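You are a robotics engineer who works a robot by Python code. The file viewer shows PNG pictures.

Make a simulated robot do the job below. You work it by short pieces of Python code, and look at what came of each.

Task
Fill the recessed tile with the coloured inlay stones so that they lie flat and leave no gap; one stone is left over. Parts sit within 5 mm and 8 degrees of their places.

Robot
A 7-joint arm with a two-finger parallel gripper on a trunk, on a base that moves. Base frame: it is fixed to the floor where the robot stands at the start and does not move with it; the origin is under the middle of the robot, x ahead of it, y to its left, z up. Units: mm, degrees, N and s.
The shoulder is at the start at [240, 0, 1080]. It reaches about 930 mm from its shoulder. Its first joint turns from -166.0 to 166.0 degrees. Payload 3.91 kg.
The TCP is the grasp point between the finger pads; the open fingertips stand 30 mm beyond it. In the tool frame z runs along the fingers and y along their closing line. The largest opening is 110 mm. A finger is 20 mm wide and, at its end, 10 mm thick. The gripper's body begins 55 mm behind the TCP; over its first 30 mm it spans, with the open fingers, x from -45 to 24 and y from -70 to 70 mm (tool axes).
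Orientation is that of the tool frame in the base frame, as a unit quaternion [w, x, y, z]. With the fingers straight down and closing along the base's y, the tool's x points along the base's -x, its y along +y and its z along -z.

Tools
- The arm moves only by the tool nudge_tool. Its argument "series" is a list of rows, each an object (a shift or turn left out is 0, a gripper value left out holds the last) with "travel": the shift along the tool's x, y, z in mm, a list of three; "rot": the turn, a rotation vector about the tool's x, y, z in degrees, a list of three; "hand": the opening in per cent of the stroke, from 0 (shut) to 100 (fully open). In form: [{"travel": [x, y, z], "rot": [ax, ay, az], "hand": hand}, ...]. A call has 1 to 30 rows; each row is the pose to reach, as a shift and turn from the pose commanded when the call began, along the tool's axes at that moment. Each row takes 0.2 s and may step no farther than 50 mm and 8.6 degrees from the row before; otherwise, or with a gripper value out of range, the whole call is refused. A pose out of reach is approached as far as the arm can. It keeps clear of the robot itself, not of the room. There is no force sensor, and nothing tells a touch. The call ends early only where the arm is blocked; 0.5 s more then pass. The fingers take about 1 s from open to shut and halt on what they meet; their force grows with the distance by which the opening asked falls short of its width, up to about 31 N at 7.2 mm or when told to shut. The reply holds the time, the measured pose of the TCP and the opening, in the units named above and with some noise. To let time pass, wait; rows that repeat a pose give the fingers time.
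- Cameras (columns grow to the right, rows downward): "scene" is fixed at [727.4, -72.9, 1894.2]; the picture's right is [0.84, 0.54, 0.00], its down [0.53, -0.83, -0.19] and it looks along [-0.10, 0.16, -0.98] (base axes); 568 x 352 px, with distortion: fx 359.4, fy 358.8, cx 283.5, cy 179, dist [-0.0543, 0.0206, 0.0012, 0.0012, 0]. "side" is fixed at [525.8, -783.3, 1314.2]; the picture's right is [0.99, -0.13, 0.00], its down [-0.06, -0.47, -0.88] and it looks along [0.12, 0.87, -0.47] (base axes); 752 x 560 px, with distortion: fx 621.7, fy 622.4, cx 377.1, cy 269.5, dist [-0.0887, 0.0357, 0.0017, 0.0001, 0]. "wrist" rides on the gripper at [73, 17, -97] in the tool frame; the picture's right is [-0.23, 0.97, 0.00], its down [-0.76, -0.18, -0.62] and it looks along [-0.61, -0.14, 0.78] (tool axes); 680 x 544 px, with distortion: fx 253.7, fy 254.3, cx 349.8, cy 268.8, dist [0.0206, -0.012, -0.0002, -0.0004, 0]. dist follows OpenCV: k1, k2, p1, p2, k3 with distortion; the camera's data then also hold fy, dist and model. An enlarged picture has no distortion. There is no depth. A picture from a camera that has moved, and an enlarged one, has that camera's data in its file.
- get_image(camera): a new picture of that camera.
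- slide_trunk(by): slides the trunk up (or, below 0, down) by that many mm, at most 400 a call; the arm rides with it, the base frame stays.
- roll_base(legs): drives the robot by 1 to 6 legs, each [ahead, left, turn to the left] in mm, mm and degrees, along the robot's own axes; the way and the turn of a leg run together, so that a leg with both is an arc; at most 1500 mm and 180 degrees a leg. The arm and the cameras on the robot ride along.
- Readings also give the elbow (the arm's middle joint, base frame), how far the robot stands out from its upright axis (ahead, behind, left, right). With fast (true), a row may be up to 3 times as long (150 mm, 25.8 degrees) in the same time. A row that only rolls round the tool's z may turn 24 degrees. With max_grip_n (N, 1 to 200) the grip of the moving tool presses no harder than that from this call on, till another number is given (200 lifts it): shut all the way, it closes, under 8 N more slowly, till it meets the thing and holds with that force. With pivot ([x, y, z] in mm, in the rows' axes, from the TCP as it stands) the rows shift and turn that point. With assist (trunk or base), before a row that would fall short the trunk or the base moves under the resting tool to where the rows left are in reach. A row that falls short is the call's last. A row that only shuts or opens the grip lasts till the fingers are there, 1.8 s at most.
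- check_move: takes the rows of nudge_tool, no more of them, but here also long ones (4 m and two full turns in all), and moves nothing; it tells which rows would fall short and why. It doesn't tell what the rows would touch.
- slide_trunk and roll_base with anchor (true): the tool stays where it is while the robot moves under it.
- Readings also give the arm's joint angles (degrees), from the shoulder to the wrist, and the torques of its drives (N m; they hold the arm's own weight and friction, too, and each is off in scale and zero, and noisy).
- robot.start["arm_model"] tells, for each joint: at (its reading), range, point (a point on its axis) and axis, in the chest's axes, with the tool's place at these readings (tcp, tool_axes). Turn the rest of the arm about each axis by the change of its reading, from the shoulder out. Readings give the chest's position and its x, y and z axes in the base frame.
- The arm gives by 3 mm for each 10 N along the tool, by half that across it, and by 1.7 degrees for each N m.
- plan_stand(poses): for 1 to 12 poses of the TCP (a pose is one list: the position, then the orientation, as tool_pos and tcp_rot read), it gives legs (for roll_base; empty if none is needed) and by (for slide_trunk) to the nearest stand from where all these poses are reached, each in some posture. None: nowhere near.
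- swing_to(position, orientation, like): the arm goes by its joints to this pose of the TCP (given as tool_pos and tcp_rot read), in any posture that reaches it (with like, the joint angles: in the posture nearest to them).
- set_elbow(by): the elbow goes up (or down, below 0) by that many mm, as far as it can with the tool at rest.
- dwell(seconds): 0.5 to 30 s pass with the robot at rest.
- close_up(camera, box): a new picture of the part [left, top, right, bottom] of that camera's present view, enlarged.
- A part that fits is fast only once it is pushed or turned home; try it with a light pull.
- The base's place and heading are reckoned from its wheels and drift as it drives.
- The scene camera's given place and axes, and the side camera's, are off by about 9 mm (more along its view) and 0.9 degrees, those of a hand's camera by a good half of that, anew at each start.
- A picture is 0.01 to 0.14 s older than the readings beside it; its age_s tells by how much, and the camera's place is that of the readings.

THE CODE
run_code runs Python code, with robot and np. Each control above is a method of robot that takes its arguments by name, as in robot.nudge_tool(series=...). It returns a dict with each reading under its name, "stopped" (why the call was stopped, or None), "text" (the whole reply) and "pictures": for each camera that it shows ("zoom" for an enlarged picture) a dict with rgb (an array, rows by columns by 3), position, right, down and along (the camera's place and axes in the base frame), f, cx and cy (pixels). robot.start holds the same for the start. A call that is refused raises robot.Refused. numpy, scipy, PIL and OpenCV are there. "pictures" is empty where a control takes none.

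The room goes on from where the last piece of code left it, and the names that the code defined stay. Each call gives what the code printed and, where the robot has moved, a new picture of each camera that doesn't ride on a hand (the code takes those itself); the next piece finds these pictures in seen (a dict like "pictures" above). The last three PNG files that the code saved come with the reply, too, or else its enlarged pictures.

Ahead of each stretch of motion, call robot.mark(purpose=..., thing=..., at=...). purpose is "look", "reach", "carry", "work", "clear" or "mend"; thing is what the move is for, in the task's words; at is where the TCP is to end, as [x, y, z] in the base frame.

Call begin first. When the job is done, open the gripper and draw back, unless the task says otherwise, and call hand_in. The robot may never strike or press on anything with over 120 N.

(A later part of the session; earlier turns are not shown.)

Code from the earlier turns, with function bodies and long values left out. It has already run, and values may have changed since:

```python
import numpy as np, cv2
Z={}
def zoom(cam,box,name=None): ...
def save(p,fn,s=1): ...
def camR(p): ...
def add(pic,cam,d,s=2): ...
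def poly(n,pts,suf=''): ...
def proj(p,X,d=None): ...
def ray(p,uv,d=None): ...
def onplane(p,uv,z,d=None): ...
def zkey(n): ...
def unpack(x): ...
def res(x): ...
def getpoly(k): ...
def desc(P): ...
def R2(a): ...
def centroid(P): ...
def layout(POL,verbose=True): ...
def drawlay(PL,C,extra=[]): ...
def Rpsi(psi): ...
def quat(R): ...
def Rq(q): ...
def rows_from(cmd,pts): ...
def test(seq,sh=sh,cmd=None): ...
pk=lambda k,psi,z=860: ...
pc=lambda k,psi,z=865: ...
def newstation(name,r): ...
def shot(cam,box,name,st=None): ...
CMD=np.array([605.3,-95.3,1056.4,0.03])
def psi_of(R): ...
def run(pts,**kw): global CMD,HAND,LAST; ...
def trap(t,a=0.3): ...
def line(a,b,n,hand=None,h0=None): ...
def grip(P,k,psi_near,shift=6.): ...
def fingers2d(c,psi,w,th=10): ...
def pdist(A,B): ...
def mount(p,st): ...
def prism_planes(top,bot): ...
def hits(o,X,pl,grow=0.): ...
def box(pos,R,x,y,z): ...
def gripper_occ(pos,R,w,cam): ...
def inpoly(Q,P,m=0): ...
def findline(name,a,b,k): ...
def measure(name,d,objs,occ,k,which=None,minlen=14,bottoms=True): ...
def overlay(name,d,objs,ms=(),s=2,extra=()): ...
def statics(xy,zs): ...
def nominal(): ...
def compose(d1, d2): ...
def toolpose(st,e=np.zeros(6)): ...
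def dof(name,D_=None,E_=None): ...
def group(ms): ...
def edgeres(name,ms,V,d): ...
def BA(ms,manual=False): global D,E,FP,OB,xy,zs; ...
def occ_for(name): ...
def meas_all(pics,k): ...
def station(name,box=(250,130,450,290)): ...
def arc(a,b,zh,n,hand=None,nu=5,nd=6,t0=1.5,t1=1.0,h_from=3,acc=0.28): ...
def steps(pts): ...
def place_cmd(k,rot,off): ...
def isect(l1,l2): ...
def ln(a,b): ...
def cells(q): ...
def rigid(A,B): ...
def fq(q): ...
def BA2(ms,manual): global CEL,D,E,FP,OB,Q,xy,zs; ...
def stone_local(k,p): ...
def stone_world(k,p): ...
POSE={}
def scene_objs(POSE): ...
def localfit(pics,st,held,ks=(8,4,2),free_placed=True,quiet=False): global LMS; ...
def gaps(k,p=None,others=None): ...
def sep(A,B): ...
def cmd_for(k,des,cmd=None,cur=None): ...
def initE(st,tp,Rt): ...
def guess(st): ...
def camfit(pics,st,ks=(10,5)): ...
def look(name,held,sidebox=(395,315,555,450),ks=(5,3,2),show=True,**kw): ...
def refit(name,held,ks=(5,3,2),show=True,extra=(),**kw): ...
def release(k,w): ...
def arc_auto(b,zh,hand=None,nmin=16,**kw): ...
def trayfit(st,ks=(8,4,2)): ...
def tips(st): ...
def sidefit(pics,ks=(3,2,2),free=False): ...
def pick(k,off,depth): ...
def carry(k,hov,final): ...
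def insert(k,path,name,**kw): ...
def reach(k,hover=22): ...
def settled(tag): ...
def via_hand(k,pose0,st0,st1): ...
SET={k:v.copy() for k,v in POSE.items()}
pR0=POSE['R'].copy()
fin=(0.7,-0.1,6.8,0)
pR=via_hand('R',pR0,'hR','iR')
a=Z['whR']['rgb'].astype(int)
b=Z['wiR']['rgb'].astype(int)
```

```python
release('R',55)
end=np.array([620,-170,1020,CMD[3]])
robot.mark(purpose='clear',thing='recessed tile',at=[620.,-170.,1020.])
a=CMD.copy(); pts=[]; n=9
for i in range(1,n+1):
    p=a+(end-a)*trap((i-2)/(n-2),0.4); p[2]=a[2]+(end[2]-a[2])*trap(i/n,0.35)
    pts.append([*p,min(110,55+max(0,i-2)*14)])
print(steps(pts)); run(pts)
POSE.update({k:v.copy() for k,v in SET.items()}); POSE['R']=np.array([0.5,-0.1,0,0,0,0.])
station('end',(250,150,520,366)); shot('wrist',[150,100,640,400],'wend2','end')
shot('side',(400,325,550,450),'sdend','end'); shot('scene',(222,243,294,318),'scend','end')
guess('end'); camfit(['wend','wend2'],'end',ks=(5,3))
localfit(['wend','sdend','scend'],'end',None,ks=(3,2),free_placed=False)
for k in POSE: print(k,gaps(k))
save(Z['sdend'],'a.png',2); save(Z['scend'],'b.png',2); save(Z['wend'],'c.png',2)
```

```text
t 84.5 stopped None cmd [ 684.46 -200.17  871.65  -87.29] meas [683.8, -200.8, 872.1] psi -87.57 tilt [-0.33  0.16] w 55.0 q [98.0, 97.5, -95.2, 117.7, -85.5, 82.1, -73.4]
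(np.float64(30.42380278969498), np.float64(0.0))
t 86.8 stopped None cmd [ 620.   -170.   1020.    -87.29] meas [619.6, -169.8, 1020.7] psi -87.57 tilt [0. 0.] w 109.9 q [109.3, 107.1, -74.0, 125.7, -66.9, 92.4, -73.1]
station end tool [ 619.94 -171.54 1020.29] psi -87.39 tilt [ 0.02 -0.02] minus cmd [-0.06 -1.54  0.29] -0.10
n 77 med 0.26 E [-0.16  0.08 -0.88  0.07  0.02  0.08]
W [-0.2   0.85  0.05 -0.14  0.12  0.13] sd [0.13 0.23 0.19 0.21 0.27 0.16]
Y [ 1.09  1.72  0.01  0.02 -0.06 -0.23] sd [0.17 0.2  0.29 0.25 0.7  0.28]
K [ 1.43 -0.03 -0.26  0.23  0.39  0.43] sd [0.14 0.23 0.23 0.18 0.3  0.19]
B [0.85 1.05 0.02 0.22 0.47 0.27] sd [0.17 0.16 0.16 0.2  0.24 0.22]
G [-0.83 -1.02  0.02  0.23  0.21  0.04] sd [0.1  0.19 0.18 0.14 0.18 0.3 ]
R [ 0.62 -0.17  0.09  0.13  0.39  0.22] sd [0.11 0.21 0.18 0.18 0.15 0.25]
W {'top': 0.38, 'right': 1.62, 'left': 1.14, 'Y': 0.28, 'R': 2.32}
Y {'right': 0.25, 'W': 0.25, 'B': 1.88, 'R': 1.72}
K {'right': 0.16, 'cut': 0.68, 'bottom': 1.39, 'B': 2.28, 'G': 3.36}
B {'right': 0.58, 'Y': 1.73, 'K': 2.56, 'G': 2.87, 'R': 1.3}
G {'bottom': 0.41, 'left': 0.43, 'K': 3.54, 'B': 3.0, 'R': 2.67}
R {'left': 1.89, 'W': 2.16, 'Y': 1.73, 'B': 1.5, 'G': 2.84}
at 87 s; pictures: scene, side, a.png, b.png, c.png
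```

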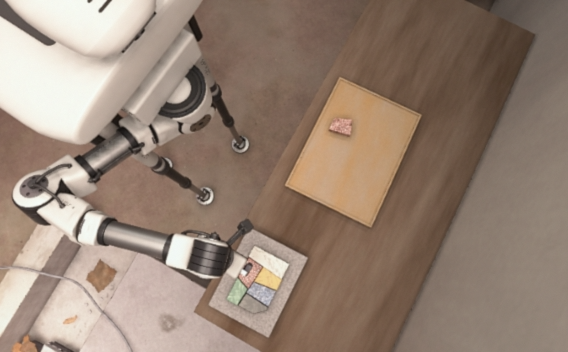

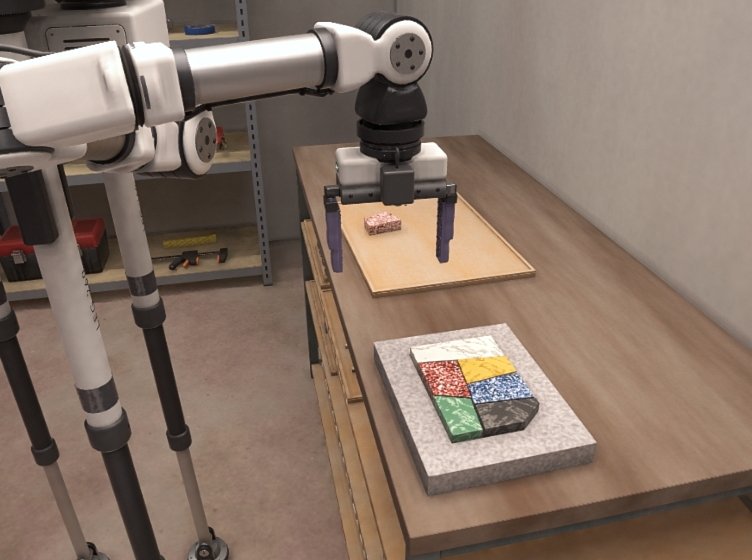

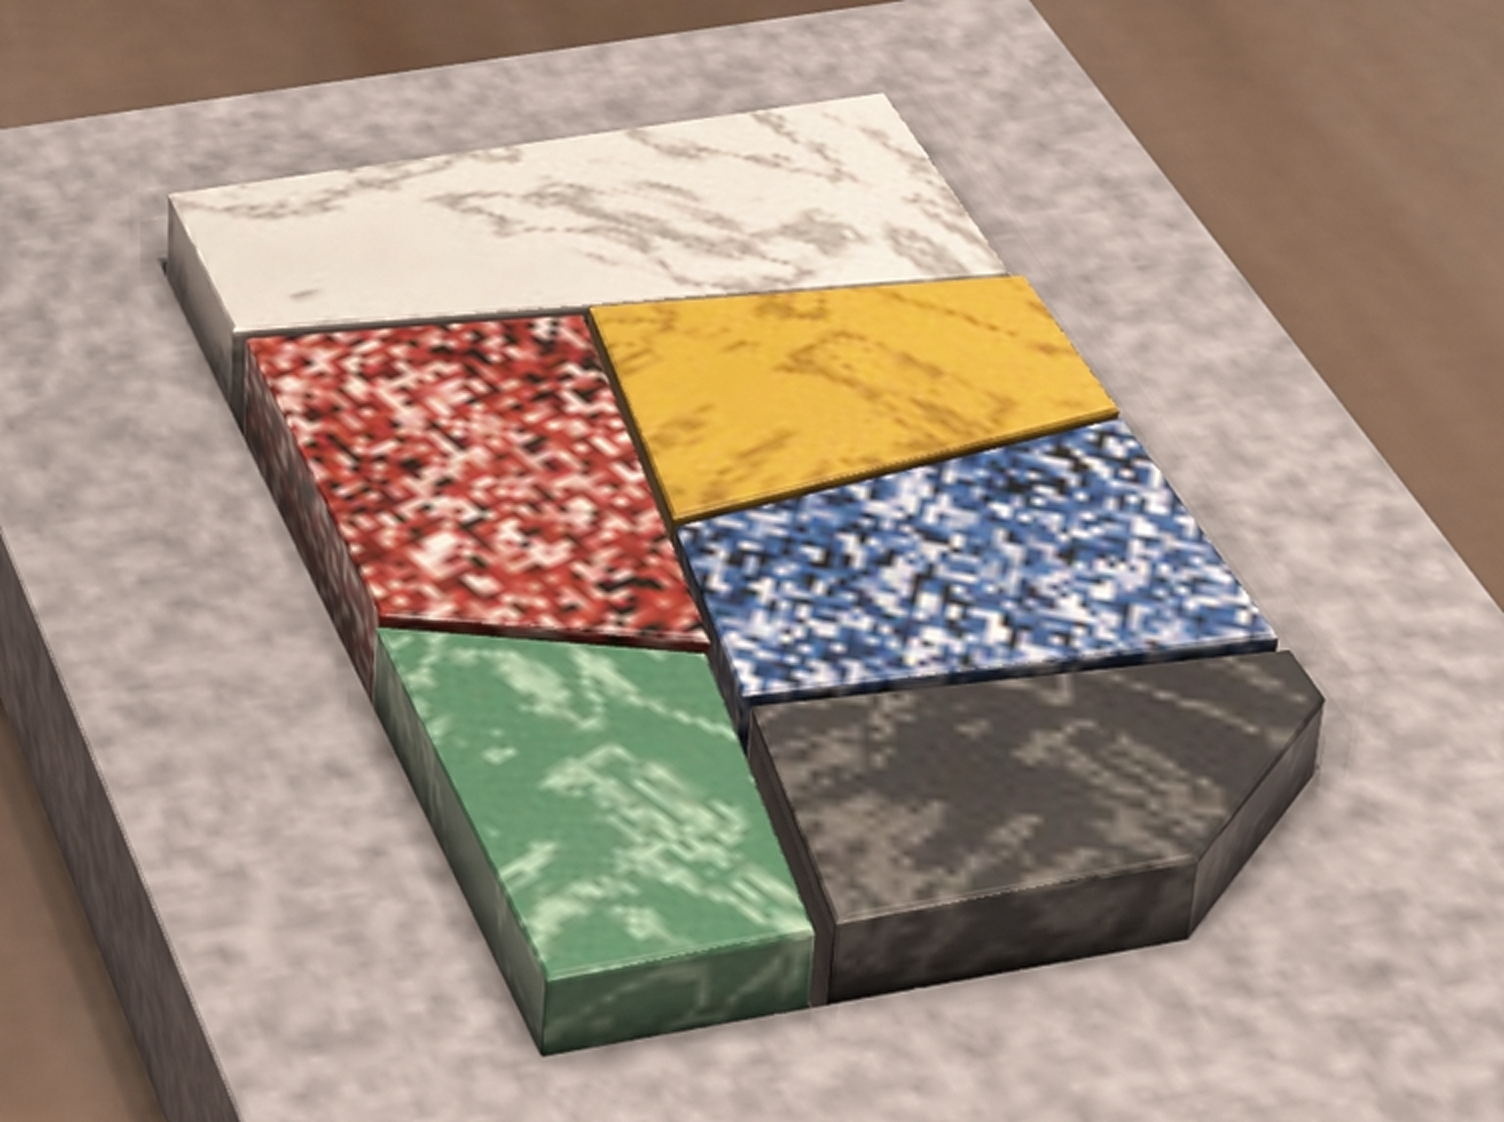

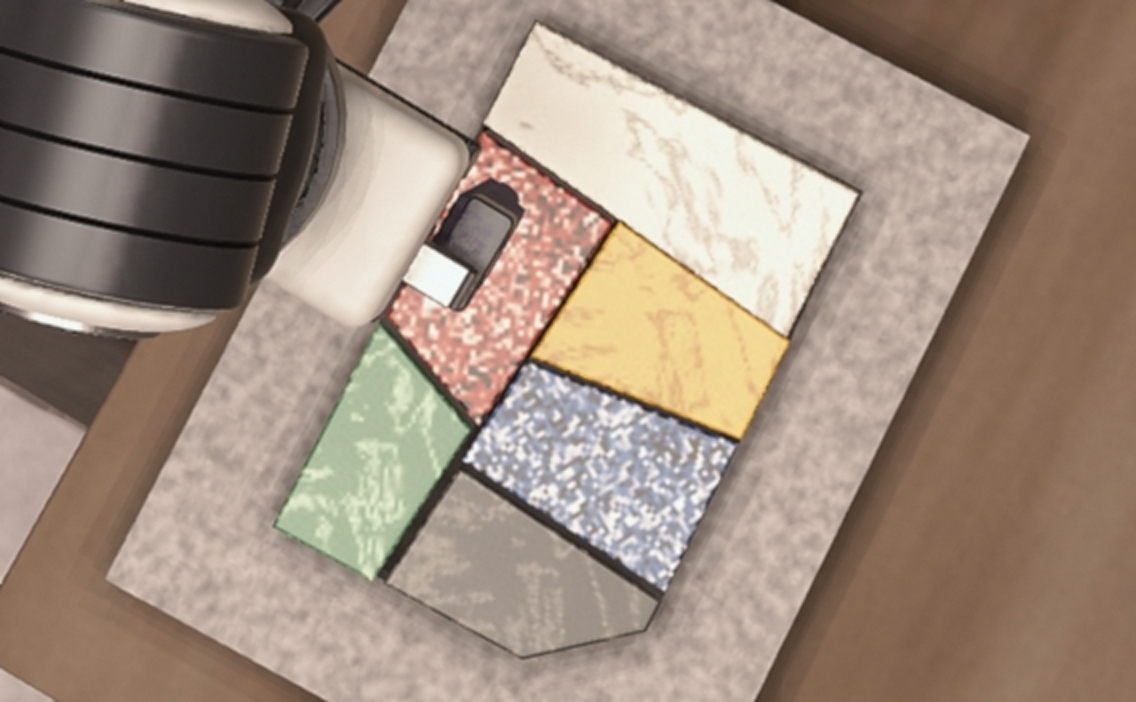

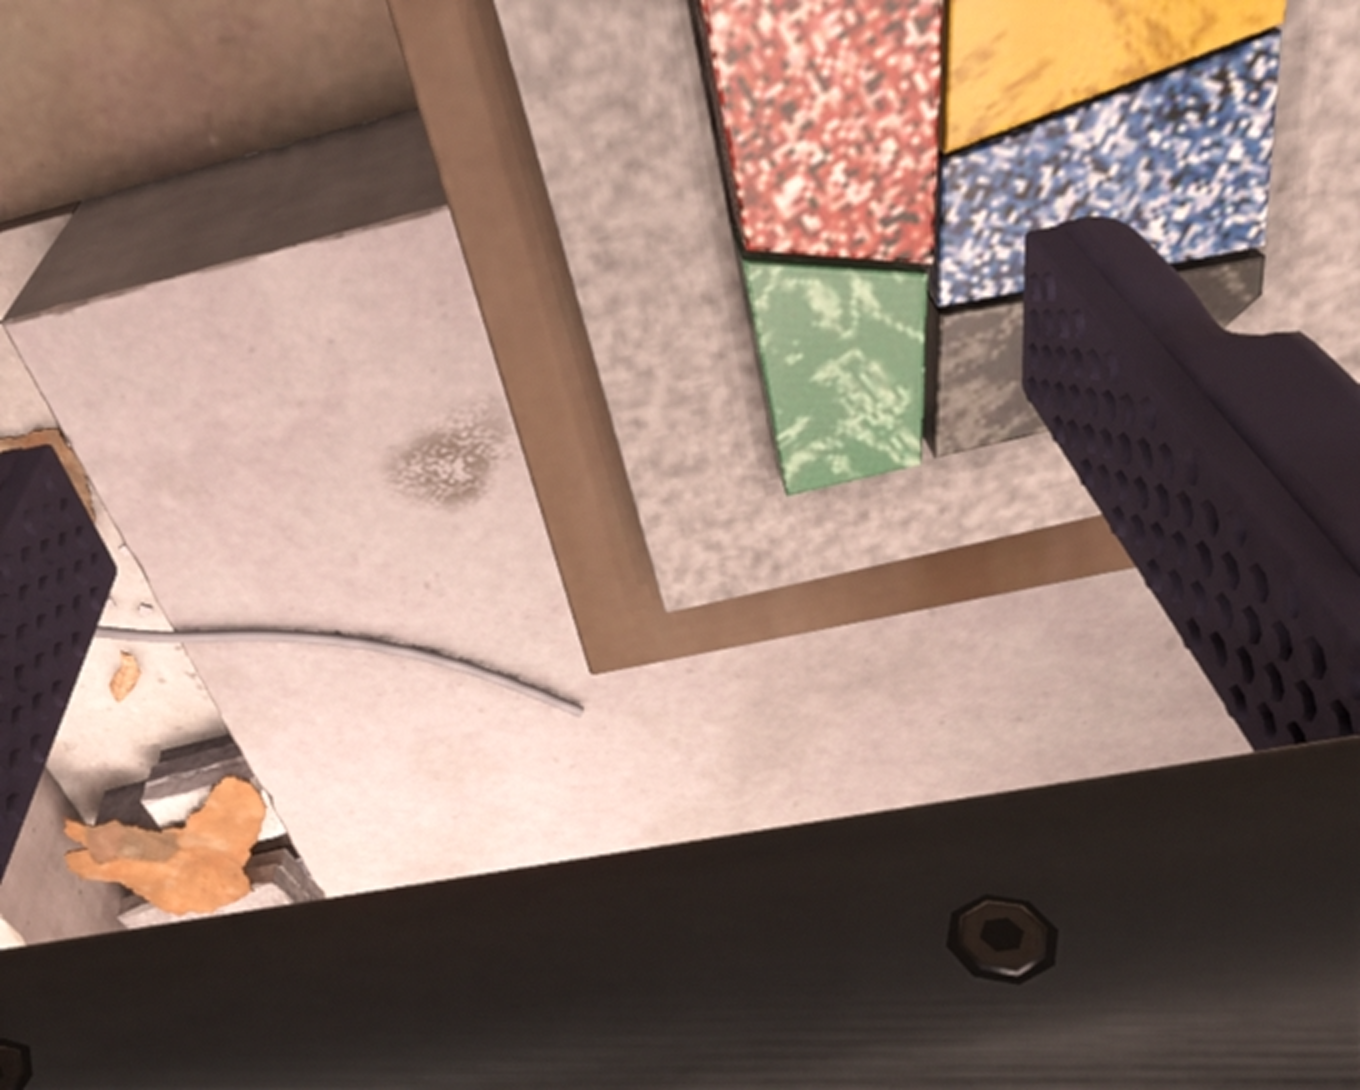

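Request:
hand_in()

```text
Handed in.
```

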